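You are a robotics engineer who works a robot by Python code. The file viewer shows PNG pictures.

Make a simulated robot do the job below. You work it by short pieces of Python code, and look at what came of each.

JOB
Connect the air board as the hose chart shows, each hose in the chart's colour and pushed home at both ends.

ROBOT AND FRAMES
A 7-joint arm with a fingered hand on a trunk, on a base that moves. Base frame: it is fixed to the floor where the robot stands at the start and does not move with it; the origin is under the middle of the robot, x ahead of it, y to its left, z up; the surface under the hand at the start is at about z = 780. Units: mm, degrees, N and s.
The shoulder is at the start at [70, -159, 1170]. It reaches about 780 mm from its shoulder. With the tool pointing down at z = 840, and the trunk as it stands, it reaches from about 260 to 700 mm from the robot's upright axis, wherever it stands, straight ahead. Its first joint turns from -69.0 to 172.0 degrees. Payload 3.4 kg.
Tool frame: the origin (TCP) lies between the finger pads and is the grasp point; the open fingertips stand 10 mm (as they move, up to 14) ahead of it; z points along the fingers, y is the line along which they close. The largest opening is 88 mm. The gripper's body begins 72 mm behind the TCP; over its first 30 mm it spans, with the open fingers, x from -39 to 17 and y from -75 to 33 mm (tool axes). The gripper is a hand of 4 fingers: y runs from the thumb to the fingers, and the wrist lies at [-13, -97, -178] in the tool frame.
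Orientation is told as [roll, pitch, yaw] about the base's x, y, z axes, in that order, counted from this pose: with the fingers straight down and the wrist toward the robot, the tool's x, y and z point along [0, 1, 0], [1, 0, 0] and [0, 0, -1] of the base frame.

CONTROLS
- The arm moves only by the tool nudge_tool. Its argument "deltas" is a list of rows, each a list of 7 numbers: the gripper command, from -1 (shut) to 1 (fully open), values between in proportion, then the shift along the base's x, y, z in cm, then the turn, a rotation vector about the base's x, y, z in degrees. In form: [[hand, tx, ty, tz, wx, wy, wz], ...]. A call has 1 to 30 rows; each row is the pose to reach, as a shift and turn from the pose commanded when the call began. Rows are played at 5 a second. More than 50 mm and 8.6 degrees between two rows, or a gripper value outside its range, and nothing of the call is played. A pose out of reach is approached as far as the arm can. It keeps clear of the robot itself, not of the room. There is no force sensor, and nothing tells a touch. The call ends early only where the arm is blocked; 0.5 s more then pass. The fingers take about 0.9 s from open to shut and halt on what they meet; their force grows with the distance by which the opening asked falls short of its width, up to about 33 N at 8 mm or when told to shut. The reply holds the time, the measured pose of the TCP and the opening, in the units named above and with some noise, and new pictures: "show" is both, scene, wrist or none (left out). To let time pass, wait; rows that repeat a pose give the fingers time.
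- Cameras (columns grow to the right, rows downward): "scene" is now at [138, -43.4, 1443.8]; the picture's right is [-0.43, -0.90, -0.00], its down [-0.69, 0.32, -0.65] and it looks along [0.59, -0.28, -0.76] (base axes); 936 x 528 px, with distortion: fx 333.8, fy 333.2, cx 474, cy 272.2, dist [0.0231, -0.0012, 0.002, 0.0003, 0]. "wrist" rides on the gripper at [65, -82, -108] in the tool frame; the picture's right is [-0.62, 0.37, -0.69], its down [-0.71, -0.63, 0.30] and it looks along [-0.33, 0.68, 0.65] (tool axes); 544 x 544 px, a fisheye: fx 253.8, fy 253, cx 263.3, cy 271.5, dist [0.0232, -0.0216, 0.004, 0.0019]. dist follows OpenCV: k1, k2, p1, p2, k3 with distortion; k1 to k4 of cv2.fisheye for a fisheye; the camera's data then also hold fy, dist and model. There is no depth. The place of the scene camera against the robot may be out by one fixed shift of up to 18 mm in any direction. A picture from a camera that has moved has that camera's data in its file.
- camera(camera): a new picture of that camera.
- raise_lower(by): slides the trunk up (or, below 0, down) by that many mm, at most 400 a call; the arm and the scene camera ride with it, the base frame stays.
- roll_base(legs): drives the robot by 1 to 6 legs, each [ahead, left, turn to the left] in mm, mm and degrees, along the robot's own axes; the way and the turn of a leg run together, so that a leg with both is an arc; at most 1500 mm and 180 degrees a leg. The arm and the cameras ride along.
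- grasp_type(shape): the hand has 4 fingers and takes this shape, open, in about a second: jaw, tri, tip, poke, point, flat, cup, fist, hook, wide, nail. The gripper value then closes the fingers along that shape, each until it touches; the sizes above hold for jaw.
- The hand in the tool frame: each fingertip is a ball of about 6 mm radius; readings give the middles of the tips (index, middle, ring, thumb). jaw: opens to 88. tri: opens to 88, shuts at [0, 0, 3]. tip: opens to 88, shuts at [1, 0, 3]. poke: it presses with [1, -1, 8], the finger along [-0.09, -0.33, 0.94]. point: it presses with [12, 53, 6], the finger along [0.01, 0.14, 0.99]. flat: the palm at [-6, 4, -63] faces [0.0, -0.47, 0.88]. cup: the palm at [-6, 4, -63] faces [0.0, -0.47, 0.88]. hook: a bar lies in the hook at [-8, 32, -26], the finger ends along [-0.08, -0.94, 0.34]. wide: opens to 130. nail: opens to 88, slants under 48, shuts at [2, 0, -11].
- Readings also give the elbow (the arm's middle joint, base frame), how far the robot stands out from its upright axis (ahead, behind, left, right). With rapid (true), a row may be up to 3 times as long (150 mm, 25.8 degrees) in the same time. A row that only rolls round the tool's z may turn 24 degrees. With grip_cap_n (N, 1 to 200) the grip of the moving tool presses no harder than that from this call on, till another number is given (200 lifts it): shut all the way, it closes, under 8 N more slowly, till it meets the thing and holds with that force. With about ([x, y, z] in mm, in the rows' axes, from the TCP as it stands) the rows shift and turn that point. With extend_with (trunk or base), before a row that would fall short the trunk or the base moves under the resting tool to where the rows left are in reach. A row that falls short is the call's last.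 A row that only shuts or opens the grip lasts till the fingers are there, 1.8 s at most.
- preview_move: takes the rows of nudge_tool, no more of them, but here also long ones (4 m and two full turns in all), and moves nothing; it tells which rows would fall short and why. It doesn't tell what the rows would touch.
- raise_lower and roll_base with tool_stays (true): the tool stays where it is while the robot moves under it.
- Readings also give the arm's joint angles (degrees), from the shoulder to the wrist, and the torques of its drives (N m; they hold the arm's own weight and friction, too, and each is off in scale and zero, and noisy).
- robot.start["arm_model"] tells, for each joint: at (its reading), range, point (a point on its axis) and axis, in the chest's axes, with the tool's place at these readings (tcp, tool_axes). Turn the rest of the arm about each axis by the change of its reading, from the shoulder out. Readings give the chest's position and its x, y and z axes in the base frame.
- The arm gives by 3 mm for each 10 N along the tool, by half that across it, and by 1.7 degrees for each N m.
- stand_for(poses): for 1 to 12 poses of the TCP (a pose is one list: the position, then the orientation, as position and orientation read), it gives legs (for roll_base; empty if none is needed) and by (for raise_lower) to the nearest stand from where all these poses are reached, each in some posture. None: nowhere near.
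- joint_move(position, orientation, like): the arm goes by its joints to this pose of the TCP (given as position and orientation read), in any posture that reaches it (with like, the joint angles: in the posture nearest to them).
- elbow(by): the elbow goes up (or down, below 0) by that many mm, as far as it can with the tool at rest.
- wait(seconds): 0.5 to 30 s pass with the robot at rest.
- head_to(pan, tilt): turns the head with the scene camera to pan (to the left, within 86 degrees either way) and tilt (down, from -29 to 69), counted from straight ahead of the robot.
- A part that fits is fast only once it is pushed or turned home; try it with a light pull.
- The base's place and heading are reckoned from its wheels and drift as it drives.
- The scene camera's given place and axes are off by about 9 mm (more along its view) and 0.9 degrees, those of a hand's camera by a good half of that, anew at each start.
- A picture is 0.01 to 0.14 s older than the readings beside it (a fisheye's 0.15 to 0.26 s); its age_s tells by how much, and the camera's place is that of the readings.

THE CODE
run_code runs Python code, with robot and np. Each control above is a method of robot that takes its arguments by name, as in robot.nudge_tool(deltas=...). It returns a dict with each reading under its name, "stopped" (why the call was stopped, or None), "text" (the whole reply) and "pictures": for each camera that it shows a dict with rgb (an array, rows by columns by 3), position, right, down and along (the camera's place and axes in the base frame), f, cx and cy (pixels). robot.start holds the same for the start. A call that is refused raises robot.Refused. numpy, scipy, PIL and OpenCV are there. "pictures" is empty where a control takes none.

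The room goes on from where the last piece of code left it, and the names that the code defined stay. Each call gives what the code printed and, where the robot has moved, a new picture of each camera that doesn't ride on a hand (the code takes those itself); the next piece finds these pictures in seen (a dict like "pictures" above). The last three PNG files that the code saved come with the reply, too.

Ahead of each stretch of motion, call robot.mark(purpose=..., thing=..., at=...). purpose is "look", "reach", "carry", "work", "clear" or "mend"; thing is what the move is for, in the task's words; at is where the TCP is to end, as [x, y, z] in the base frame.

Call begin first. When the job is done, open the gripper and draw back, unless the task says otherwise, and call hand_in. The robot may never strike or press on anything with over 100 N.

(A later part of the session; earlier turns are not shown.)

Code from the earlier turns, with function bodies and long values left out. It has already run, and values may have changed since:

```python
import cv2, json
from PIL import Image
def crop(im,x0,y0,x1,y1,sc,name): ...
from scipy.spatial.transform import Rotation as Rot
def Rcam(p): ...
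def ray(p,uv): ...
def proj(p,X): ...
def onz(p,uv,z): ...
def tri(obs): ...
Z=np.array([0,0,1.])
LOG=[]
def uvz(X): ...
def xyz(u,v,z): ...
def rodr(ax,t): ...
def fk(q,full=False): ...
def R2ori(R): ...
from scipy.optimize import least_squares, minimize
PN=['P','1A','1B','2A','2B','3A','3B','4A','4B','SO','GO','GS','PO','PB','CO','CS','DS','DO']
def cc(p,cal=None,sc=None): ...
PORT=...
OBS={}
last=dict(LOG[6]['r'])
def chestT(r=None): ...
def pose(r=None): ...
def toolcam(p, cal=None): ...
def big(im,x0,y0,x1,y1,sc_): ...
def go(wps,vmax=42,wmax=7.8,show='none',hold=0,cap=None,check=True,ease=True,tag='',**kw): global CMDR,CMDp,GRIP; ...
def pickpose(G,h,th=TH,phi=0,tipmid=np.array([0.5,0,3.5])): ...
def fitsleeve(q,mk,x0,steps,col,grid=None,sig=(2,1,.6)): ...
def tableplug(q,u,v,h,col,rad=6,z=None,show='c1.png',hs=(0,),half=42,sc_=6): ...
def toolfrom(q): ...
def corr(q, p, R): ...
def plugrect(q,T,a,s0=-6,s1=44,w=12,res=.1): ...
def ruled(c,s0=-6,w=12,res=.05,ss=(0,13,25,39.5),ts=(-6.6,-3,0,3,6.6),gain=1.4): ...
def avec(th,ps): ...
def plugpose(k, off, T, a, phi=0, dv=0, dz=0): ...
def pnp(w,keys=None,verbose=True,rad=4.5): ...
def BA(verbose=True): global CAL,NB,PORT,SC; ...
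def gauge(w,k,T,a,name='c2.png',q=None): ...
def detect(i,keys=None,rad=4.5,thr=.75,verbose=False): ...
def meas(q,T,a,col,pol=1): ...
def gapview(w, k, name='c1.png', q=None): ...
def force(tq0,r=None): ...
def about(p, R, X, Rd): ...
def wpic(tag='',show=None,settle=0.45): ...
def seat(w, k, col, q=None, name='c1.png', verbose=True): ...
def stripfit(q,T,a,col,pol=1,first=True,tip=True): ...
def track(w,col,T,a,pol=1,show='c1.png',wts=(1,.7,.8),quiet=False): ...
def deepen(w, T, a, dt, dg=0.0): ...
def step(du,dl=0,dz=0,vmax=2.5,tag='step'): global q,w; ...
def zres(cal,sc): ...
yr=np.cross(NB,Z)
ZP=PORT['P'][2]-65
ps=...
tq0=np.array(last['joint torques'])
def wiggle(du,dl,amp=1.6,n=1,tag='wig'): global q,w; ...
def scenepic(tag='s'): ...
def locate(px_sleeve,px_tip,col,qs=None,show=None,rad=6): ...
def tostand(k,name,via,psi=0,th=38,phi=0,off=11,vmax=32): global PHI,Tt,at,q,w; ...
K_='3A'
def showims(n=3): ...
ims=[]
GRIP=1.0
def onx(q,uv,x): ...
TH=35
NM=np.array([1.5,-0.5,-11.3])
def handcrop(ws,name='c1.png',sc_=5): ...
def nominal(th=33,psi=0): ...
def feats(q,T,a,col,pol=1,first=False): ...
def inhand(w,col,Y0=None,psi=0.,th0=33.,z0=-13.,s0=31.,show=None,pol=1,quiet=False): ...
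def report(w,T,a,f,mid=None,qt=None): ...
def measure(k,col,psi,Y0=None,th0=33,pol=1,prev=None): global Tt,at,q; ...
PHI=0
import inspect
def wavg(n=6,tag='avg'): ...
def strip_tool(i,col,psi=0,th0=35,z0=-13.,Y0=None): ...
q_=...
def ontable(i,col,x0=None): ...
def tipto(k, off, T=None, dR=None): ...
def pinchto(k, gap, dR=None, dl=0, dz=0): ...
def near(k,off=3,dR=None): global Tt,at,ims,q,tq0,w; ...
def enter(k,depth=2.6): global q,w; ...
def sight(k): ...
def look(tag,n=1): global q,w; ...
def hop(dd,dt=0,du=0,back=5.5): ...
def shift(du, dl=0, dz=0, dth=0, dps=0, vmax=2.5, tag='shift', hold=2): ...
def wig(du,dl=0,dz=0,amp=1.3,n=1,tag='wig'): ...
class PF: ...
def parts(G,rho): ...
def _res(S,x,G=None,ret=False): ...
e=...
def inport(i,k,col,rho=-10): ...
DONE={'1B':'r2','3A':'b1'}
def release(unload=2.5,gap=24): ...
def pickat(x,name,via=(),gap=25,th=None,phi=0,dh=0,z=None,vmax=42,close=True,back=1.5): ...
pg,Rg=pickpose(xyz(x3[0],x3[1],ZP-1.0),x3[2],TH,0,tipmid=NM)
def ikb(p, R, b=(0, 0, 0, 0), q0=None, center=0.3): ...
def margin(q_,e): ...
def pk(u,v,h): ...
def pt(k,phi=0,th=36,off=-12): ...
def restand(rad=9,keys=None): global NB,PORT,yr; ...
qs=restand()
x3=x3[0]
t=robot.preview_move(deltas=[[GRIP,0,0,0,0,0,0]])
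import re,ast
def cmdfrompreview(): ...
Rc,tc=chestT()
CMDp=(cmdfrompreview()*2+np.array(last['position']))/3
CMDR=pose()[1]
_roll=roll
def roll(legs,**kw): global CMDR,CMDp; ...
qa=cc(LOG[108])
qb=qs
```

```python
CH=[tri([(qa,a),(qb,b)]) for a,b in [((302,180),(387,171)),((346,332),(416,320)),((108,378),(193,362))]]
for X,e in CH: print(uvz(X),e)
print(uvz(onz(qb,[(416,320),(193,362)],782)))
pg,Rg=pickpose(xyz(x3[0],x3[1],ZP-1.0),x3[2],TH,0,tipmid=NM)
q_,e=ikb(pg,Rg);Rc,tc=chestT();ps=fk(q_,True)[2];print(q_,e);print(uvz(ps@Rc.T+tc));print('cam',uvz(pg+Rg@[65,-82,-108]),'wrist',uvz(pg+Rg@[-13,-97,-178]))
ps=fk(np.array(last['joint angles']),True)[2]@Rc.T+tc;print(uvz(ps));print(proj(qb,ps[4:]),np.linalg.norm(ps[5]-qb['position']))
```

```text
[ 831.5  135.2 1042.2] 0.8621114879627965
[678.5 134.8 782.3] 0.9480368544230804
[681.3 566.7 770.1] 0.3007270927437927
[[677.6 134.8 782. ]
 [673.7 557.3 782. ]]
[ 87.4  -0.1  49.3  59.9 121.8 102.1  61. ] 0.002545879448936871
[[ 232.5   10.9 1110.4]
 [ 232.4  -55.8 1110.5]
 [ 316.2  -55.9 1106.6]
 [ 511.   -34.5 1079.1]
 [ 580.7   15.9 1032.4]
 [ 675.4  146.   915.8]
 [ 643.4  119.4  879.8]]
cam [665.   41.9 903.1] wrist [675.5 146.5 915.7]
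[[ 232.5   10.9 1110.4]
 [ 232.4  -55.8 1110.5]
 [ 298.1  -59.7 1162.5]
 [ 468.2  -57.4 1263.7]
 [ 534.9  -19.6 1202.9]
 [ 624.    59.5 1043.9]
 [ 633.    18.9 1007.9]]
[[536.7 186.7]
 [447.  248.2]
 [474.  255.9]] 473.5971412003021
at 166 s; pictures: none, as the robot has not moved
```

```python
w=pickat(x3,'red hose for 2B, first plug');handcrop([w]);print(last['clock'])
```

```text
lag [ 0.2 -1.2  0.2]
gripped 7.8 [2.2, 6.7, -10.4] [3.1, -13.7, -12.3]
171.6
at 172 s; pictures: scene, c1.png
```

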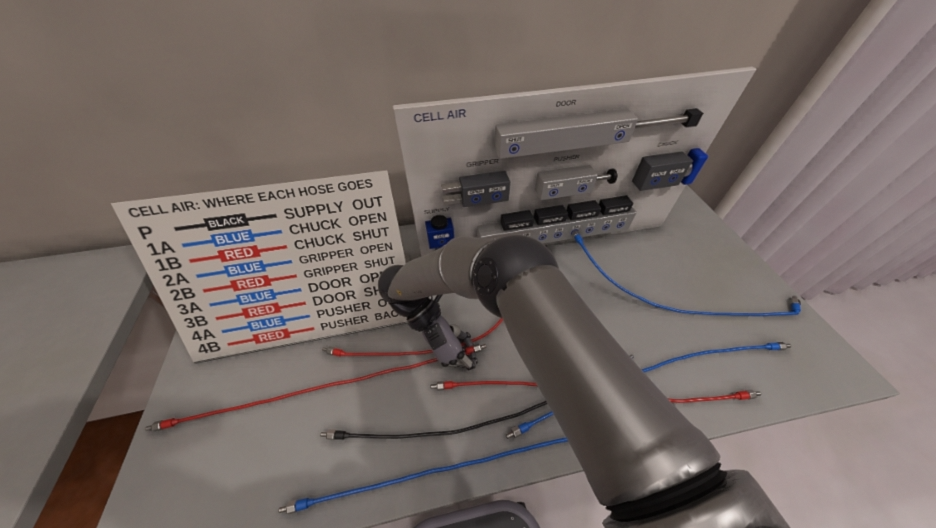

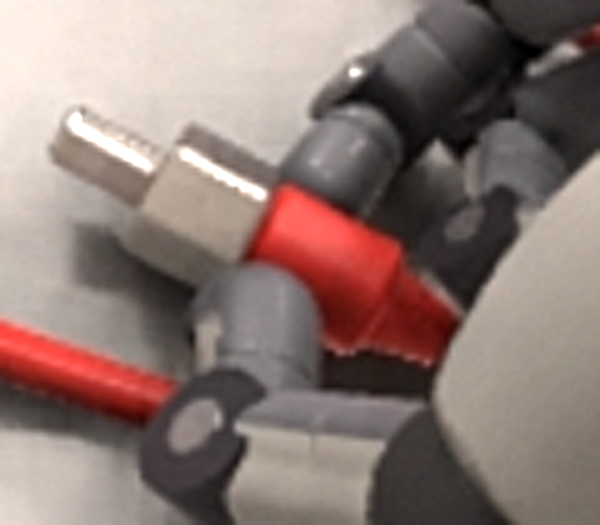

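```python
GT=np.array([2.5,-2.8,-12.4])
def nominal(th=33,psi=0): a=avec(th,psi);return GT+31*a,a
def carrypose(u,v,z,h,th=34,phi=0): return pickpose(xyz(u,v,z),h,th,phi,tipmid=GT)
def lift(name,k):
    robot.mark(purpose='carry',thing=name,at=list(PORT[k]-19*NB))
    go([(CMDp+16*Z,CMDR)],vmax=8,ease=False);print('lifted fg',last['finger_gap'])
    assert 3.5<last['finger_gap']<9.5
def tostand(k,via,psi=0,th=32,phi=0,off=13,vmax=34,cap=16):
    global w,PHI,K_
    PHI=phi;K_=k;T,a=nominal(th,psi);p1,R1=plugpose(k,off,T,a,phi)
    go(list(via)+[(p1-16*NB,R1),(p1,R1)],vmax=vmax,wmax=7,hold=3,cap=cap);print('fg',last['finger_gap'],last['fingertips'][0],last['fingertips'][3],'lag',uvz(np.array(last['position'])-CMDp))
    w=wavg(3,k+' stand')
def fitplug(w,col,T=None,a=None,psi=0,th0=31,rho=None,show='c2.png',pol=1):
    global RHO
    qt=toolcam(w)
    if T is None: T,a=inhand(w,col,Y0=GT[1],psi=psi,th0=th0,z0=GT[2],pol=pol,quiet=True)
    P=PF(qt,T,a)
    if rho is None:
        cs=[(np.sum(P.res([0,0,0,0,l,r])**2),l,r) for r in range(-30,30,6) for l in(-6,0,6)];_,l,rho=min(cs)
    else: l=0
    x=P.fit([0,0,0,0,l,rho],8);RHO=x[5];T,a=P.pose(x)
    # depth: the axis runs through the pinch
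    c=qt['position'];ft=np.array(w['r']['fingertips']);mid=(ft[0]+ft[3])/2;s=(T-GT)@a;G=T-s*a;v=(G-c)/np.linalg.norm(G-c);up=np.array([-a[2],0,a[0]])
    Y0=.5*GT[1]+.5*(mid[1]-.5);dy=(Y0-G[1])/v[1];dz=((GT-G)@up)/(v@up);dd=(dy/1.5**2+dz/1.3**2)/(1/1.5**2+1/1.3**2+1/2.2**2)
    f=1+dd/np.linalg.norm(G-c);T=T+dd*v
    with np.printoptions(precision=1): print('fit',x,'cost %.1f | depth by y %.1f by z %.1f -> %.1f | T'%(P.cost,dy,dz,dd),T,'G',T-s*a,'s %.1f th %.1f psi %.1f'%(s,np.degrees(np.arctan2(a[2],a[0])),np.degrees(np.arcsin(a[1]))))
    if show:
        A=ruled(plugrect(qt,T,a,s0=-5,s1=50,res=.06,w=10),s0=-5,w=10,res=.06,ss=(0,12,24,40),ts=(-8,-3.3,3.3,8),gain=min(2,200/np.percentile(P.im,90)))
        B=P.show(x,sc_=3);o=np.zeros((A.shape[0]+B.shape[0],max(A.shape[1],B.shape[1]),3),np.uint8);o[:A.shape[0],:A.shape[1]]=A;o[A.shape[0]:,:B.shape[1]]=B;Image.fromarray(o).save(show)
    return T,a,s
print('check on 3A: true tip about [31.2 -6.8 0.4]');fitplug(LOG[94],'blue',psi=-2,show=None)
COL='red';POL=1
lift('red hose for 2B, first plug','2B')
tostand('2B',[carrypose(585,-50,845,-80),carrypose(615,-150,862,-50),carrypose(680,-200,860,-12)],psi=4)
Tt,at,SG=fitplug(w,COL,psi=4);q=gauge(w,'2B',Tt,at,name=None);crop(w['rgb'],0,0,544,544,1.5,'w0.png')
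```

```text
check on 3A: true tip about [31.2 -6.8 0.4]
fit [ -0.1   0.2  -0.3  -0.4 -11.3  -4.6] cost 3.7 | depth by y -1.8 by z -2.3 -> -1.8 | T [32.1 -7.6 -0.2] G [  2.8  -2.8 -11.8] s 31.9 th 21.6 psi -8.6
lifted fg 7.0
fg 5.1 [3.7, 6.9, -9.8] [2.0, -12.7, -11.4] lag [-1.   0.8 -0.9]
fit [  0.   -0.   -0.3   0.6 -10.4  -8.7] cost 3.6 | depth by y -2.1 by z -3.2 -> -2.3 | T [31.1 -4.7 -1.6] G [  2.7  -3.2 -11.6] s 30.1 th 19.4 psi -2.9
pnp ['1A', '2A', '2B', 'PB'] d [-1.07  0.09 -0.57] [-0.12  0.07  0.09] rms 0.05
tip to port 2B: before face 16.5, left 3.5, up 5.3; axis left 6.9 deg, up 12.6 deg
at 177 s; pictures: scene, c2.png, w0.png
```

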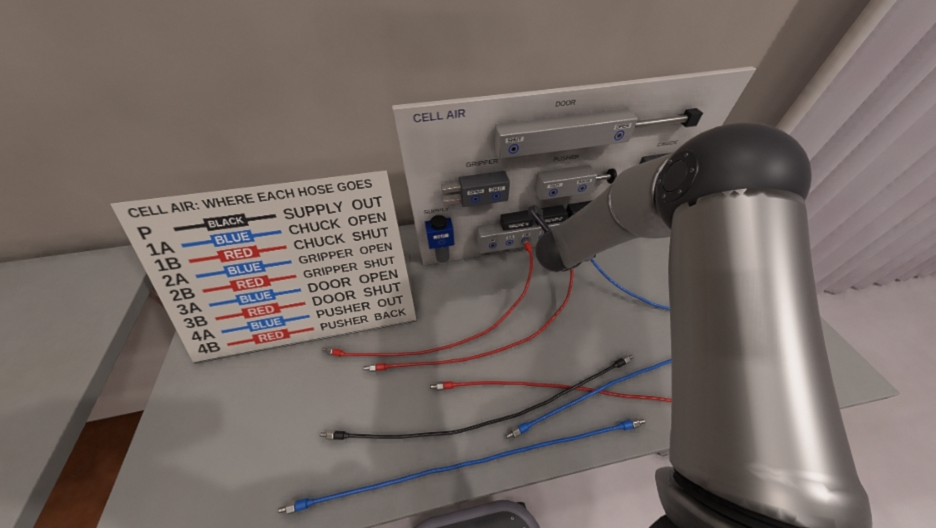

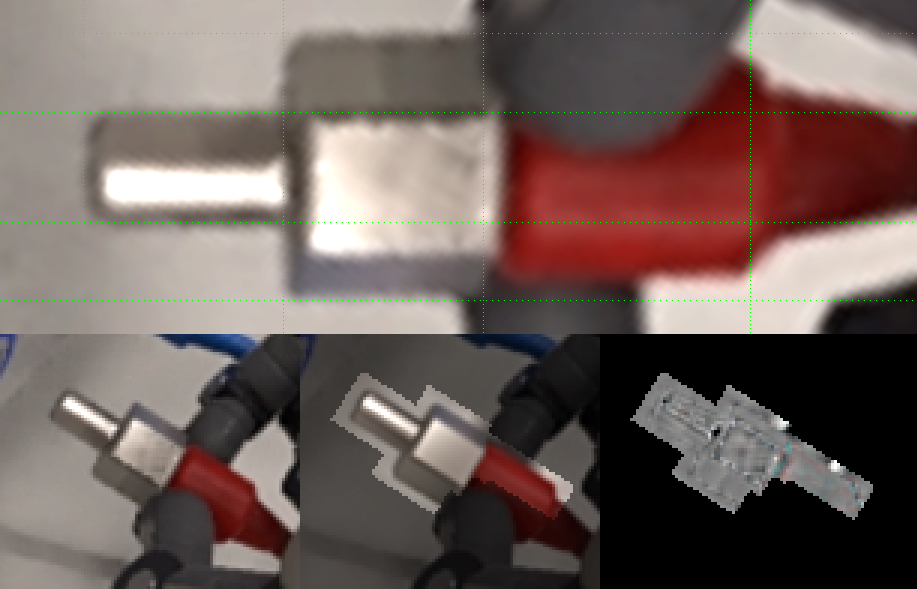

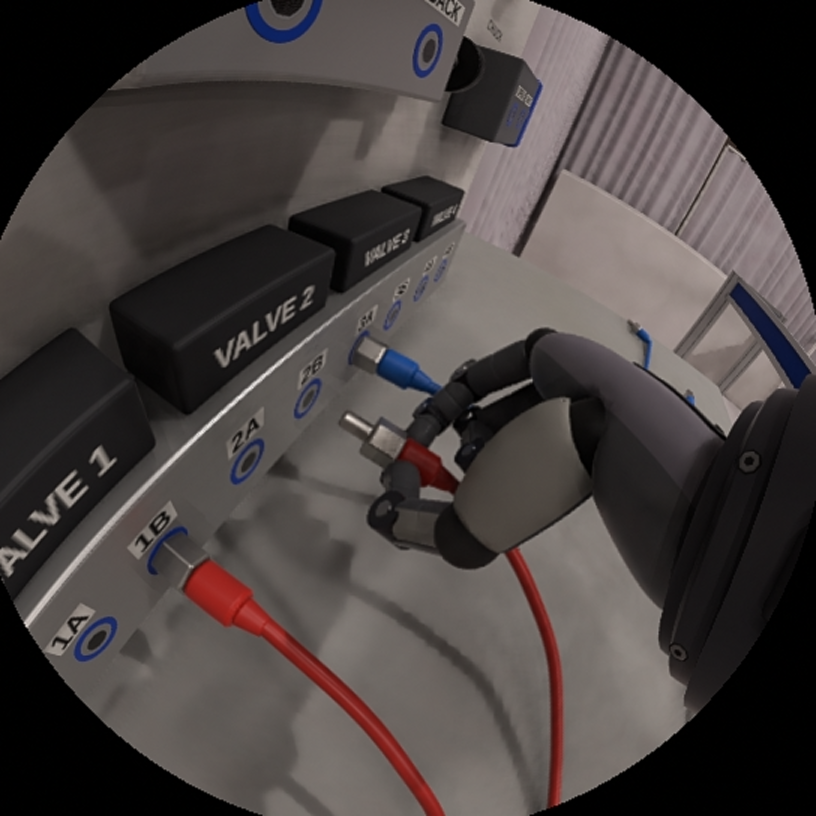

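```python
def alignR(ahead=9.):
    p,R=toolfrom(q);aw=R@at;ax=np.cross(aw,NB);R1=rodr(ax/np.linalg.norm(ax),np.arcsin(np.linalg.norm(ax)));c=R1@R@(toolcam(w)['position']-(Tt-SG*at))
    m=np.cross(NB,c);m/=np.linalg.norm(m);b=max(0,np.arcsin(c@NB/np.linalg.norm(c))-np.arcsin(ahead/np.linalg.norm(c)))
    print('lean kept %.1f deg'%np.degrees(b));return rodr(m,b)@R1
def look(tag):
    global w,q
    w=wpic(K_+' '+tag,settle=0);q=pnp(w,verbose=False);g_,o_=seat(w,K_,COL,q,name=None,verbose=False);ims.append(gapview(w,K_,None,q))
    p,R=toolfrom(q);e=p+R@(Tt-SG*at)-PORT[K_];e2=p+R@Tt-PORT[K_];sg=sight(K_);F=force(tq0)
    print('%s: gap %.1f off %.1f | F %s fg %.1f | pinch before %.1f left %.1f up %.1f | tip(est) before %.1f deep %.1f across %.1f | cam before %.0f'%(tag,g_,o_,F,last['finger_gap'],-e@NB,-e@yr,e[2],-e2@NB,e2@sg,e2@np.cross(NB,sg),-(q['position']-PORT[K_])@NB),[k for (j,k) in OBS if j==w['id']])
    return g_,o_,F
def near(k,off=3,dR=None,bias=.7):
    global w,q,Tt,at,tq0,ims,SG
    Tt,at=deepen(w,Tt,at,bias)
    go([tipto(k,off,dR=alignR() if dR is None else dR)],vmax=6,wmax=3,hold=3);tq0=np.array(last['joint torques'])
    w=wavg(3,k+' near');T0=Tt.copy();Tt,at,SG=fitplug(w,COL,Tt,at,rho=RHO,pol=POL);Tt,at=deepen(w,Tt,at,bias)
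    v=T0-toolcam(w)['position'];v/=np.linalg.norm(v);dd=(Tt-T0)@v;print('depth change %.1f'%dd);Tt,at=deepen(w,Tt,at,-.4*dd)
    q=gauge(w,k,Tt,at,name=None);ims=[gapview(w,k,None,q)]
def enter(k,depth=2.6):
    robot.mark(purpose='work',thing='push the %s plug home in %s'%(COL,k),at=list(PORT[k]-19*NB))
    p1,R1=tipto(k,-depth)
    go([(p1-(depth+1.5)*NB,R1),(p1,R1)],vmax=2.5,hold=2);return look('enter')
def shift(du,dl=0,dz=0,dth=0,dps=0,vmax=2.5,tag='shift',hold=2):
    X=CMDp+CMDR@(Tt-SG*at);Rd=rodr(CMDR[:,1],np.radians(dth))@rodr(Z,np.radians(dps))
    p,R=about(CMDp,CMDR,X,Rd)
    go([(p+du*NB-dl*yr+dz*Z,R)],vmax=vmax,wmax=2.5,hold=hold);return look(tag)
near('2B');showims()
```

```text
lean kept 8.1 deg
fit [-0.1 -0.1  2.9 -0.3 -1.5 -8.6] cost 3.8 | depth by y -3.2 by z -4.1 -> -3.1 | T [31.3 -4.5 -1.6] G [  2.9  -3.  -11.4] s 30.1 th 19.2 psi -2.8
depth change 0.1
pnp ['PB'] d [ 1.32  0.26 -0.25] [0.01 0.   0.02] rms 0.00
tip to port 2B: before face 2.0, left -1.6, up -0.0; axis left 5.0 deg, up 6.7 deg
at 180 s; pictures: scene, c2.png, c1.png
```

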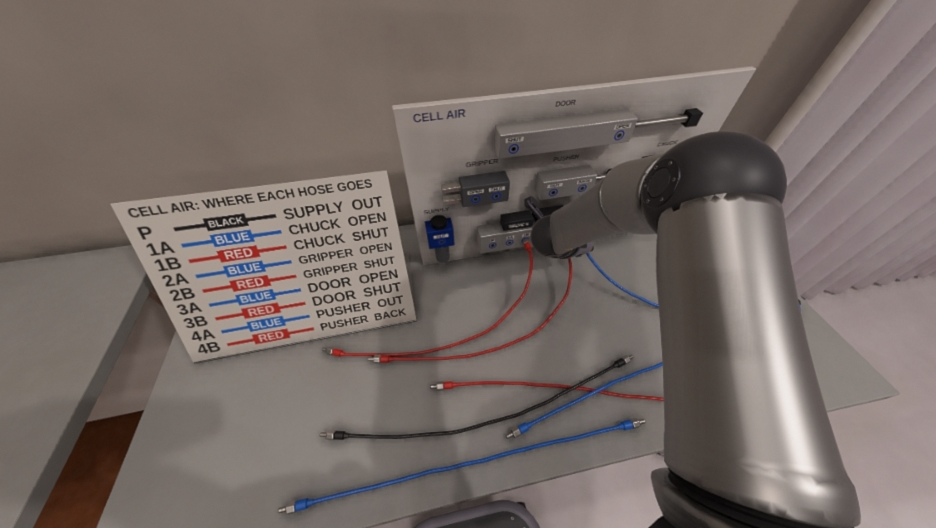

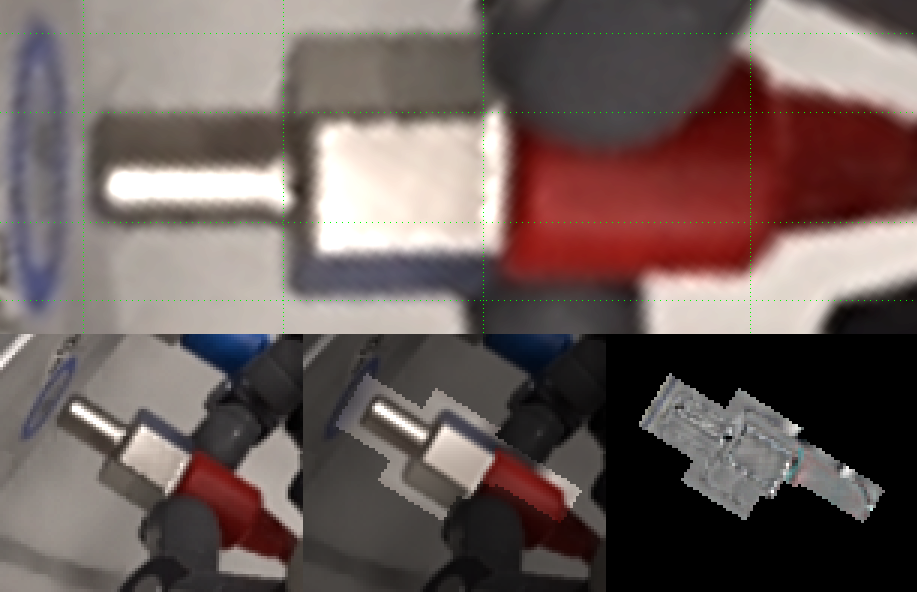

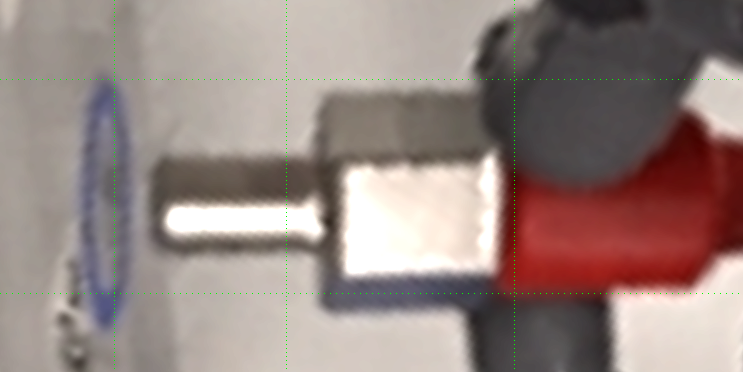

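```python
RING=dict(r0=6.1,r1=8.3,h=.5)
def ringfit(q,k,half=False,excl=None,rng=4,RG=None):
    RG=RG or RING;X=PORT[k]+RG['h']*NB;t=np.linspace(0,2*np.pi,24)[:,None];cs=proj(q,X+9.5*(np.cos(t)*yr+np.sin(t)*Z));H,W=q['rgb'].shape[:2]
    x0,y0=np.floor(cs.min(0)-rng-4).astype(int);x1,y1=np.ceil(cs.max(0)+rng+4).astype(int)
    if x0<0 or y0<0 or x1>W or y1>H: return None
    SS=4;yy,xx=np.mgrid[0:(y1-y0)*SS,0:(x1-x0)*SS];r=ray(q,np.c_[x0-.5+(xx.ravel()+.5)/SS,y0-.5+(yy.ravel()+.5)/SS]);dn=r@NB
    P=q['position']+r*(((X-q['position'])@NB)/np.where(dn>1e-3,dn,1e-3))[:,None]-X;rr=np.linalg.norm(P,axis=1).reshape(yy.shape)
    Tm=cv2.GaussianBlur(((rr>RG['r0'])&(rr<RG['r1'])).astype(np.float32),(0,0),.85*SS)
    im=q['rgb'][y0:y1,x0:x1].astype(np.float32);C=(im[...,2]-im[...,:2].mean(-1))/(im.mean(-1).mean()+20)
    y2,x2=np.mgrid[0:y1-y0,0:x1-x0].astype(np.float32);base=np.ones(C.shape,bool)
    if q['cam']=='wrist': base&=np.hypot(x2+x0-272,y2+y0-272)<274
    near_=cv2.dilate((Tm>.15).astype(np.uint8),cv2.getStructuringElement(cv2.MORPH_ELLIPSE,(5*SS,5*SS)))>0
    if half:
        d=X-q['position'];d-=NB*(d@NB);d/=np.linalg.norm(d);near_&=((P@d)<-2.5).reshape(yy.shape)
    if excl is not None:
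        for A_,B_,rad in excl:
            a_,b_=proj(q,np.array([A_,B_]))-[x0,y0];m=np.zeros(C.shape,np.uint8);cv2.line(m,tuple(np.round(a_).astype(int).tolist()),tuple(np.round(b_).astype(int).tolist()),1,int(2*rad*q['f']/np.linalg.norm(A_-q['position'])));base&=m==0
    nf=near_.astype(np.float32)
    def sc(o,mo=None):
        mp=lambda A,o:cv2.remap(A,((x2-o[0]+.5)*SS-.5).astype(np.float32),((y2-o[1]+.5)*SS-.5).astype(np.float32),cv2.INTER_LINEAR)
        m=base&(mp(nf,o if mo is None else mo)>.5)
        if m.sum()<25: return 0.
        a=mp(Tm,o)[m];b=C[m];a=a-a.mean();b=b-b.mean();return (a@b)/np.sqrt((a@a)*(b@b)+1e-9)
    G=np.arange(-rng,rng+.1,1.);b=max((sc((i,j)),i,j) for i in G for j in G);mo=np.array(b[1:])
    o=minimize(lambda o:-sc(o,mo),mo,method='Nelder-Mead',options=dict(xatol=.03,fatol=1e-4,initial_simplex=mo+np.array([[0,0],[.5,0],[0,.5]])))
    return proj(q,X)[0]+o.x,-o.fun,o.x
def pnp(w,keys=None,verbose=True,rad=None,T=None):
    q=cc(w);obs=[];ex=None
    if T is not None:
        p,R=toolfrom(q);ex=[(p+R@(T[0]-4*T[1]),p+R@(T[0]-12*T[1]),4.2),(p+R@(T[0]-20*T[1]),p+R@(T[0]-60*T[1]),9.5)]
    for k in keys or PN:
        d=PORT[k]-q['position'];D=np.linalg.norm(d);dn=d/D
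        if dn@NB<.085 or dn@q['along']<.42 or D>260: continue
        f=ringfit(q,k,half=k in DONE,excl=ex,rng=int(np.clip(3.5*q['f']/D,3,9)))
        if f and f[1]>(.8 if k in DONE else .72): obs.append((k,f[0],f[1]))
    w['obs']=obs
    if not obs: print('no ports');return q
    X=np.array([PORT[k]+RING['h']*NB for k,_,_ in obs]);uv=np.array([o[1] for o in obs])
    sg=np.array([np.hypot(.15*(2.5 if k in DONE else 1),(.1 if k==K_ else .25)*q['f']/np.linalg.norm(PORT[k]-q['position'])*(1 if (k[0] in'P1234' and k not in('PO','PB'))==(K_[0] in'P1234' and K_ not in('PO','PB')) else 2)) for k,_,_ in obs])[:,None]
    def mk(x):
        R=Rot.from_rotvec(np.radians(x[3:])).as_matrix()@Rcam(q);o=dict(q);o.update(position=q['position']+x[:3],right=R[:,0],down=R[:,1],along=R[:,2]);return o
    o=least_squares(lambda x:np.r_[((proj(mk(x),X)-uv)/sg).ravel(),x[:3]/1.3,x[3:]/.2],np.zeros(6),loss='soft_l1',f_scale=1.5)
    if verbose:
        with np.printoptions(precision=2): print('pnp',' '.join('%s %.2f (%.1f,%.1f)'%(k,s,*e) for (k,_,s),e in zip(obs,proj(mk(o.x),X)-uv)),'| d',uvz(o.x[:3]),o.x[3:])
    return mk(o.x)
ws=LOG[w['id']-1];print(ws['tag'])
qq=cc(ws)
for r0,r1 in[(5.5,8),(6,8),(6,8.5),(6.5,8.5),(6.5,9),(5.5,8.5),(6,9)]:
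    print(r0,r1,[round(ringfit(qq,k,rng=6,RG=dict(r0=r0,r1=r1,h=.5))[1],3) for k in('1A','2A','2B','PB')])
pnp(ws);q=pnp(w,T=(Tt,at));q=gauge(w,'2B',Tt,at,name=None,q=q);gapview(w,'2B','c1.png',q);crop(w['rgb'],0,0,544,544,1.5,'w0.png')
```

```text
2B stand
5.5 8 [np.float64(0.598), np.float64(0.657), np.float64(0.722), np.float64(0.556)]
6 8 [np.float64(0.712), np.float64(0.742), np.float64(0.802), np.float64(0.68)]
6 8.5 [np.float64(0.863), np.float64(0.876), np.float64(0.907), np.float64(0.861)]
6.5 8.5 [np.float64(0.928), np.float64(0.921), np.float64(0.942), np.float64(0.931)]
6.5 9 [np.float64(0.984), np.float64(0.965), np.float64(0.973), np.float64(0.988)]
5.5 8.5 [np.float64(0.777), np.float64(0.808), np.float64(0.849), np.float64(0.765)]
6 9 [np.float64(0.952), np.float64(0.949), np.float64(0.964), np.float64(0.956)]
pnp 1A 0.83 (-0.2,0.0) 1B 0.93 (0.7,0.4) 2A 0.84 (0.2,-0.4) 2B 0.88 (-0.1,-0.0) 3A 0.95 (0.0,0.9) 3B 0.93 (-0.0,-0.0) 4A 0.92 (-0.1,-0.0) PB 0.82 (-0.0,-0.5) | d [-0.7  -0.23 -0.42] [0.04 0.05 0.16]
pnp 1A 0.96 (-0.3,0.2) 1B 0.90 (0.2,0.0) 2A 0.91 (0.4,-0.4) 2B 0.91 (-0.0,0.0) 3A 0.88 (-0.4,0.8) 3B 0.94 (0.0,0.1) 4A 0.89 (-0.1,-0.1) 4B 0.82 (0.2,-0.1) PB 0.93 (-0.5,-0.1) | d [ 1.23  1.81 -0.3 ] [0.09 0.03 0.05]
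tip to port 2B: before face 2.1, left 0.1, up -0.2; axis left 5.0 deg, up 6.7 deg
at 180 s; pictures: c1.png, w0.png
```

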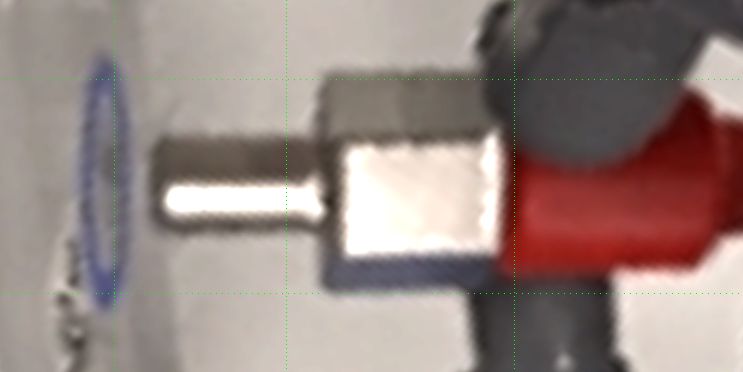

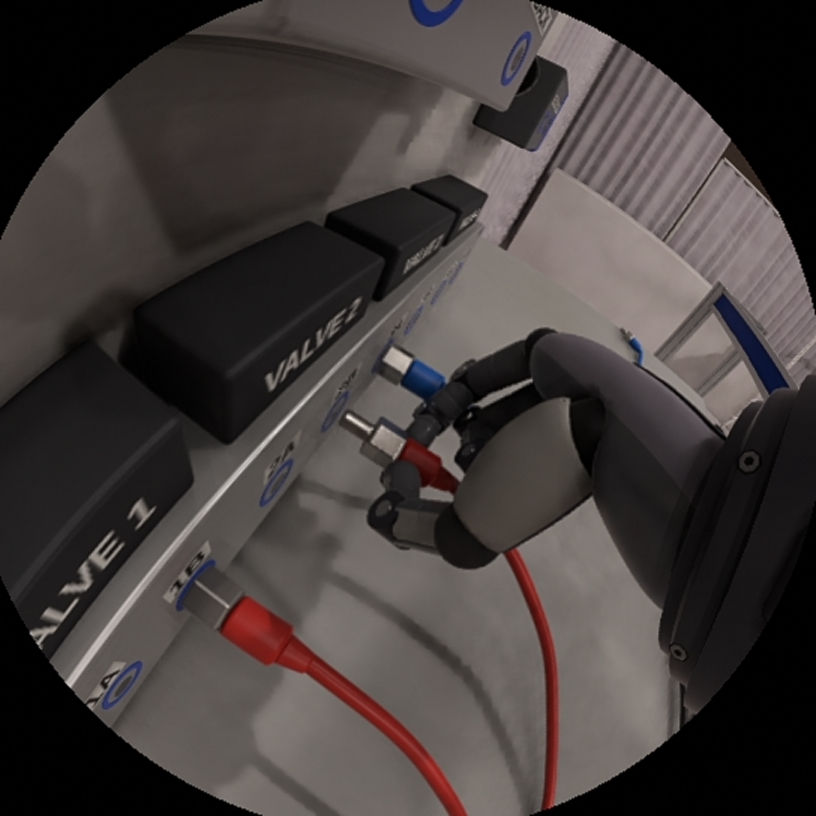

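```python
RING.update(r0=6.55,r1=9.05)
_pnp=pnp
def pnp(w,keys=None,verbose=True,rad=None,T='cur'):
    return _pnp(w,keys,verbose,T=(Tt,at) if isinstance(T,str) else T)
def look(tag):
    global w,q
    w=wpic(K_+' '+tag,settle=0);q=pnp(w,verbose=False);g_,o_=seat(w,K_,COL,q,name=None,verbose=False);ims.append(gapview(w,K_,None,q))
    p,R=toolfrom(q);e=p+R@(Tt-SG*at)-PORT[K_];e2=p+R@Tt-PORT[K_];sg=sight(K_);F=force(tq0)
    print('%s: gap %.1f off %.1f | F %s fg %.1f | pinch before %.1f left %.1f up %.1f | tip(est) before %.1f deep %.1f across %.1f | cam before %.0f | %d rings'%(tag,g_,o_,F,last['finger_gap'],-e@NB,-e@yr,e[2],-e2@NB,e2@sg,e2@np.cross(NB,sg),-(q['position']-PORT[K_])@NB,len(w['obs'])))
    return g_,o_,F
q=gauge(w,'2B',Tt,at,name=None);ims=[gapview(w,'2B',None,q)]
enter('2B');showims(2)
```

```text
pnp 1A 0.96 (0.2,-0.1) 1B 0.92 (-0.3,0.2) 2A 0.94 (0.0,0.0) 2B 0.91 (0.0,-0.0) 3A 0.91 (-0.1,0.2) 3B 0.94 (-0.0,0.1) 4A 0.89 (-0.2,0.0) 4B 0.86 (0.2,-0.1) PB 0.95 (-0.3,-0.6) | d [ 1.37  1.62 -0.63] [0.03 0.04 0.02]
tip to port 2B: before face 2.0, left -0.2, up -0.4; axis left 5.0 deg, up 6.7 deg
enter: gap 10.7 off 0.1 | F [0.5 0.2 0.6] fg 5.0 | pinch before 27.5 left -2.8 up -2.9 | tip(est) before -2.2 deep -0.4 across -0.5 | cam before 19 | 7 rings
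at 181 s; pictures: scene, c1.png
```

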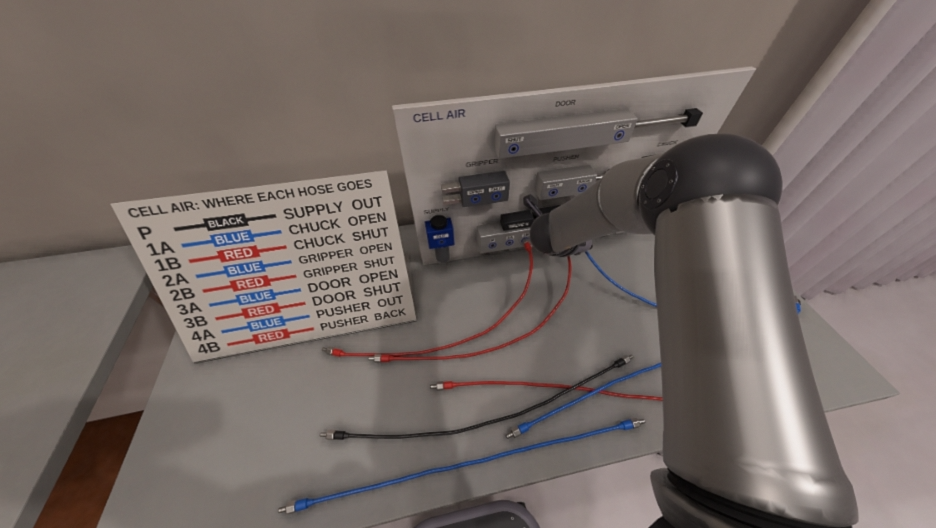

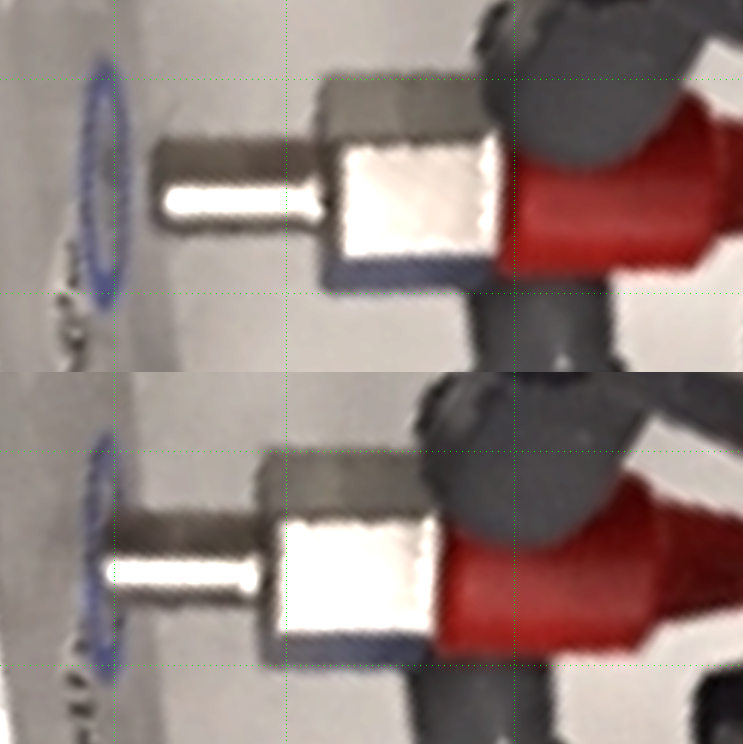

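```python
def straighten(pre=1.3,du=6.5,dth=6,lean=.8):
    p,R=toolfrom(q);e=p+R@(Tt-SG*at)-PORT[K_];lat=-(e-NB*(e@NB))*1.1;X=CMDp+CMDR@(Tt-SG*at);c0=CMDp.copy()
    ax=np.cross(NB,q['position']-PORT[K_]);ax/=np.linalg.norm(ax);ax=ax*.35+CMDR[:,1]*.65;ax/=np.linalg.norm(ax)
    p2,R2=about(CMDp,CMDR,X,rodr(ax,np.radians(dth)))
    go([(c0+pre*NB,CMDR),(c0+(pre+1.5)*NB+lat,CMDR),(p2+du*NB+lat-lean*yr,R2)],vmax=2.5,wmax=2.2,hold=2,ease=False);return look('straighten')
straighten();showims(2)
```

```text
straighten: gap 5.9 off 0.2 | F [6.4 2.  2.5] fg 5.1 | pinch before 22.8 left -0.8 up -1.7 | tip(est) before -6.5 deep -5.1 across -1.0 | cam before 26 | 8 rings
at 183 s; pictures: scene, c1.png
```

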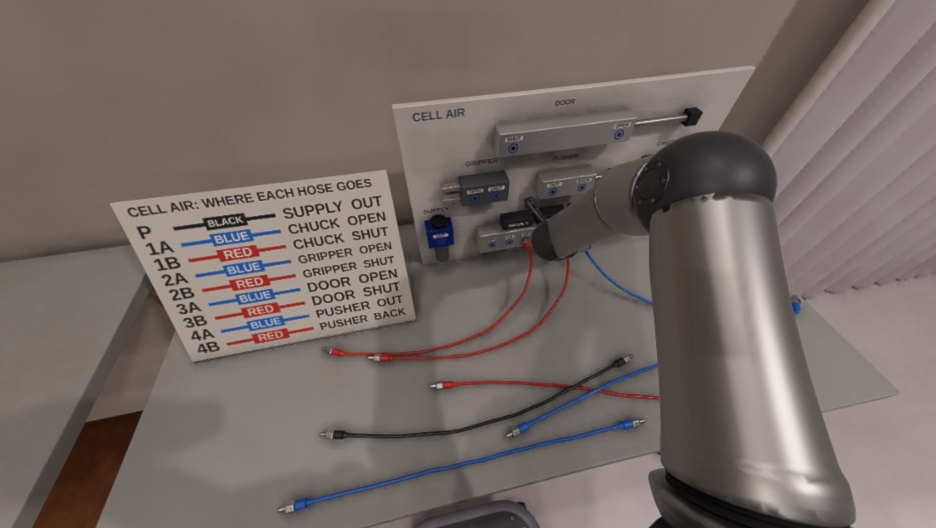

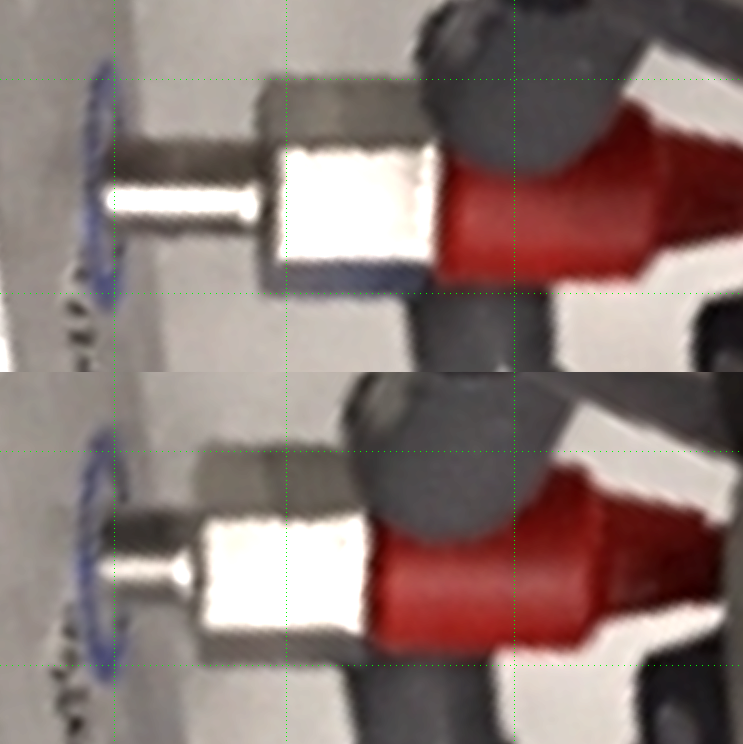

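```python
wig(8.5,2.4,.6,amp=1.3,n=2);showims(2)
```

```text
wig: gap -0.3 off -0.3 | F [9.7 3.6 2.2] fg 5.7 | pinch before 15.9 left 0.5 up -0.2 | tip(est) before -13.3 deep -7.0 across -1.0 | cam before 19 | 6 rings
at 185 s; pictures: scene, c1.png
```

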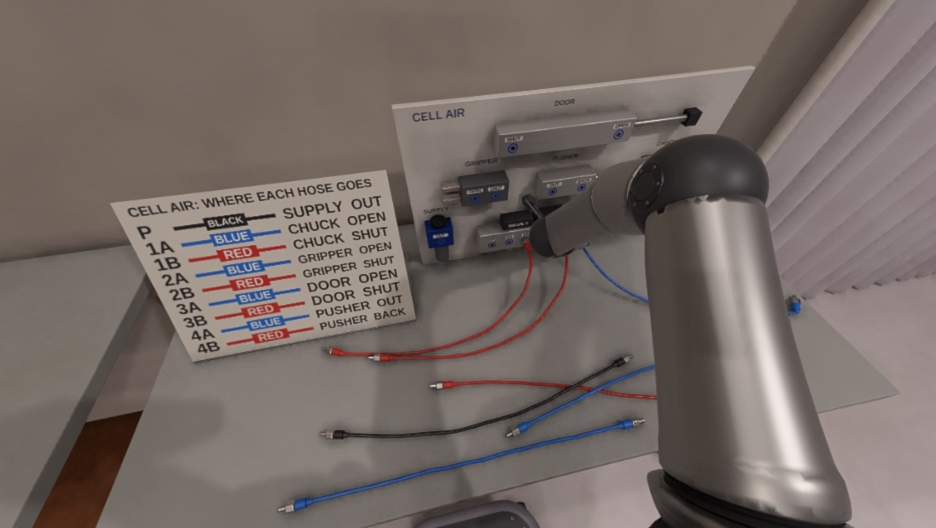

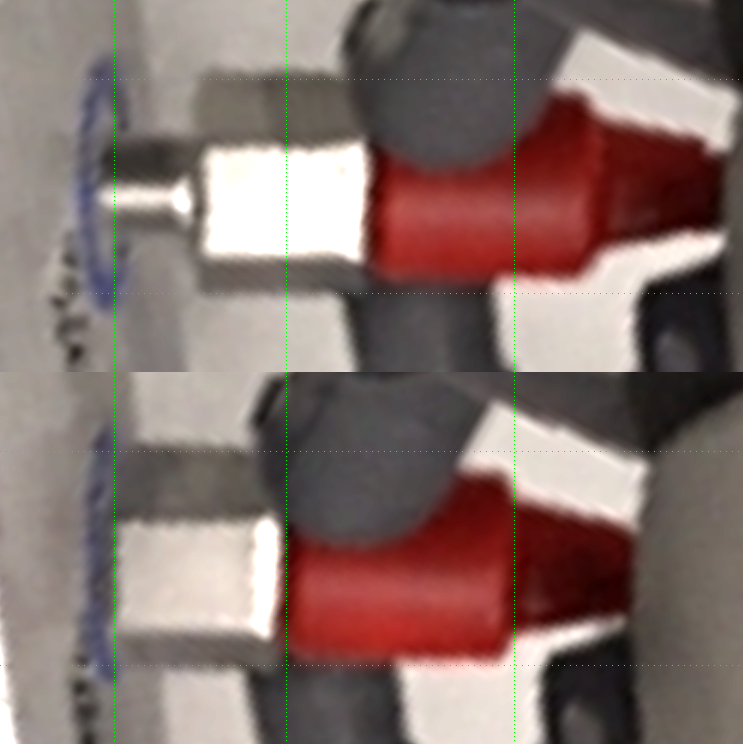

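```python
def pulltest(F):
    c0=CMDp.copy()
    go([(c0+1.5*NB,CMDR),(c0-(F[0]+5.5)*.66*NB+F[1]*.85*yr-.25*F[2]*Z,CMDR)],vmax=4,hold=2,ease=False);return look('pull')
pulltest(force(tq0));showims(2)
qs=scenepic();xk=locate((619,362),(632,357),'black',qs,show='c2.png')
Image.fromarray(big(qs['rgb'],560,320,700,450,7)).save('c3.png')
```

```text
pull: gap 0.1 off 0.7 | F [-6.5  0.4  2.2] fg 5.1 | pinch before 18.0 left 0.9 up -0.8 | tip(est) before -11.2 deep -6.9 across -0.1 | cam before 22 | 8 rings
plug [ 505.3 -235.6  -75.2] 0.47
at 187 s; pictures: scene, c1.png, c2.png, c3.png
```

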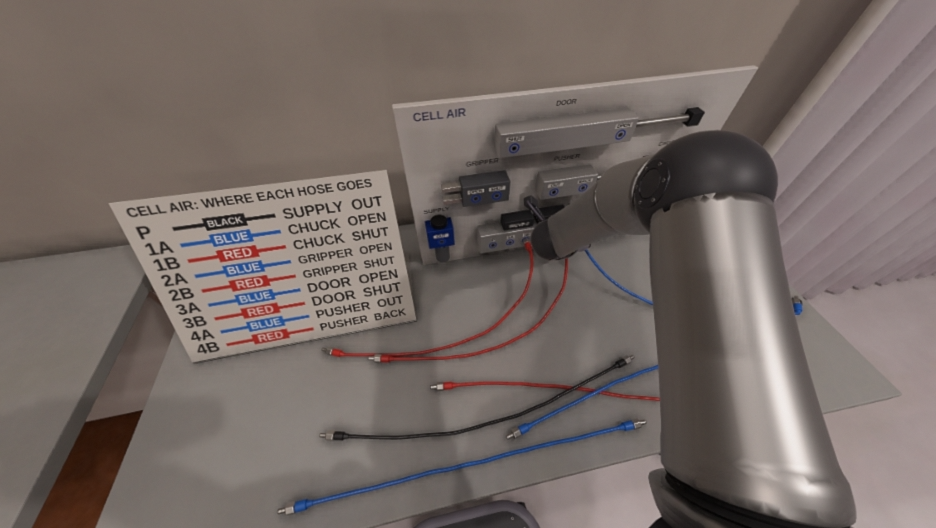

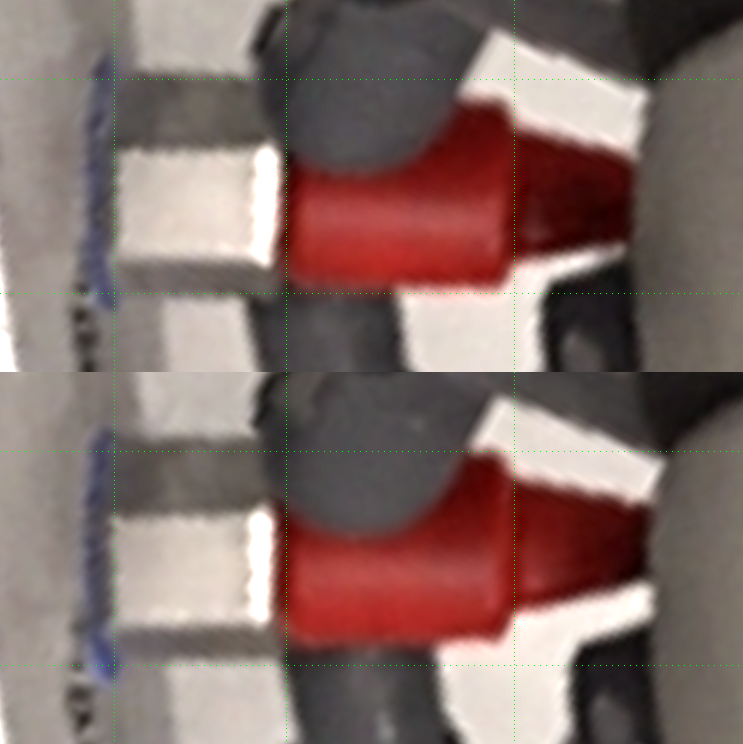

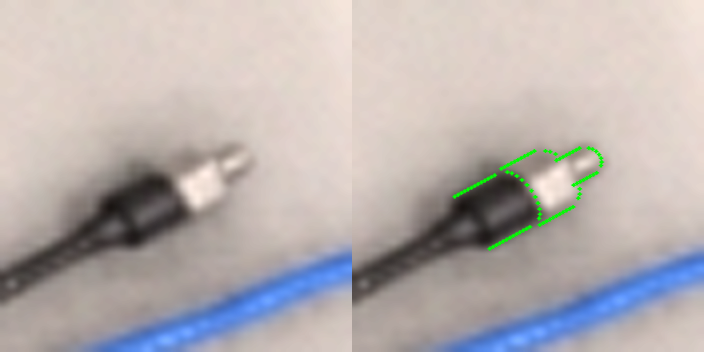

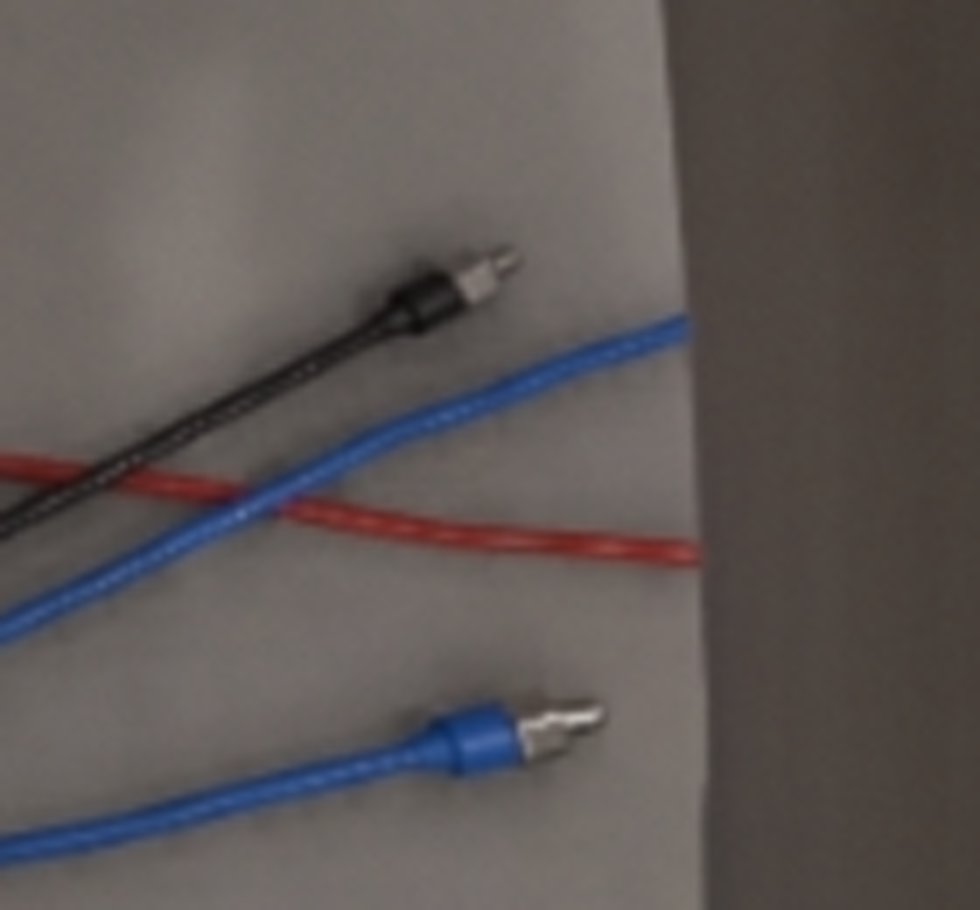

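```python
DONE['2B']='r3'
via=release()
w=pickat(xk,'black hose for P, first plug',via+[pickpose(xyz(610,-215,885),-40,TH,0,tipmid=NM)],th=32,back=2);handcrop([w]);print(last['clock'])
```

```text
lag [-0.3 -0.8  2.3]
gripped 7.3 [3.2, 7.6, -9.8] [2.4, -12.7, -12.1]
194.2
at 194 s; pictures: scene, c1.png
```

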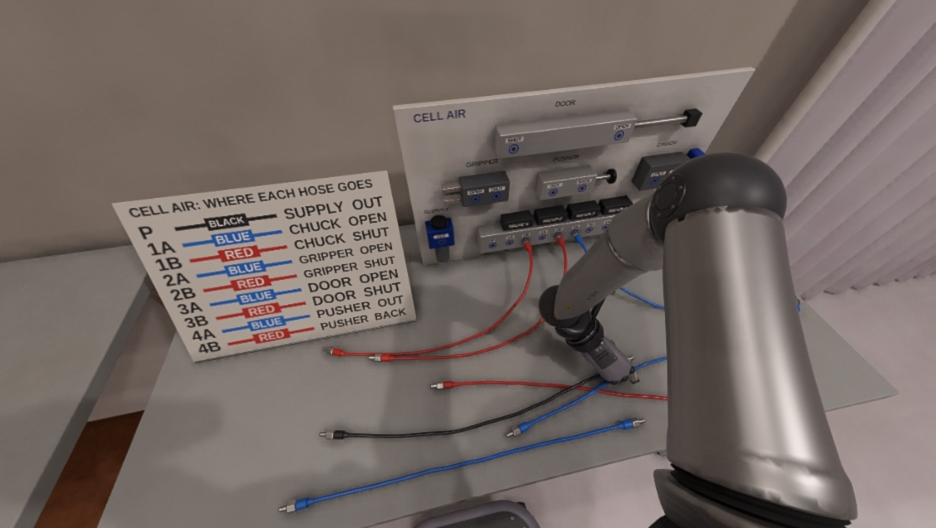

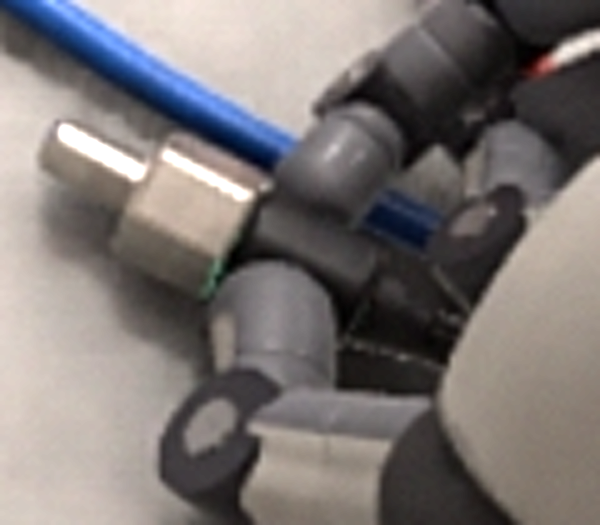

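```python
COL='black';POL=1
lift('black hose for P, first plug','P')
tostand('P',[carrypose(540,-215,850,-60),carrypose(620,-125,880,-28),carrypose(695,-62,868,-5)],psi=0,th=29)
crop(w['rgb'],0,0,544,544,1.5,'w0.png')
Tt,at,SG=fitplug(w,COL,psi=0,th0=25);q=gauge(w,'P',Tt,at,name=None)
```

```text
lifted fg 6.5
fg 5.8 [3.2, 7.6, -9.8] [2.5, -11.6, -10.6] lag [-0.4  1.5 -0.3]
fit [  0.2  -0.1   2.2   1.1  -0.1 -10.6] cost 3.6 | depth by y -2.3 by z -6.7 -> -4.0 | T [31.1 -4.2  1.4] G [  2.3  -3.7 -10.2] s 31.1 th 22.0 psi -0.9
pnp P 0.95 (0.0,0.1) 1A 0.94 (0.0,-0.1) 1B 0.95 (-0.1,0.2) 2A 0.94 (-0.0,-0.1) PO 0.96 (-0.0,-0.1) | d [-0.09  1.65 -0.33] [0.01 0.02 0.13]
tip to port P: before face 14.2, left 2.0, up 2.0; axis left 1.0 deg, up 7.1 deg
at 199 s; pictures: scene, w0.png, c2.png
```

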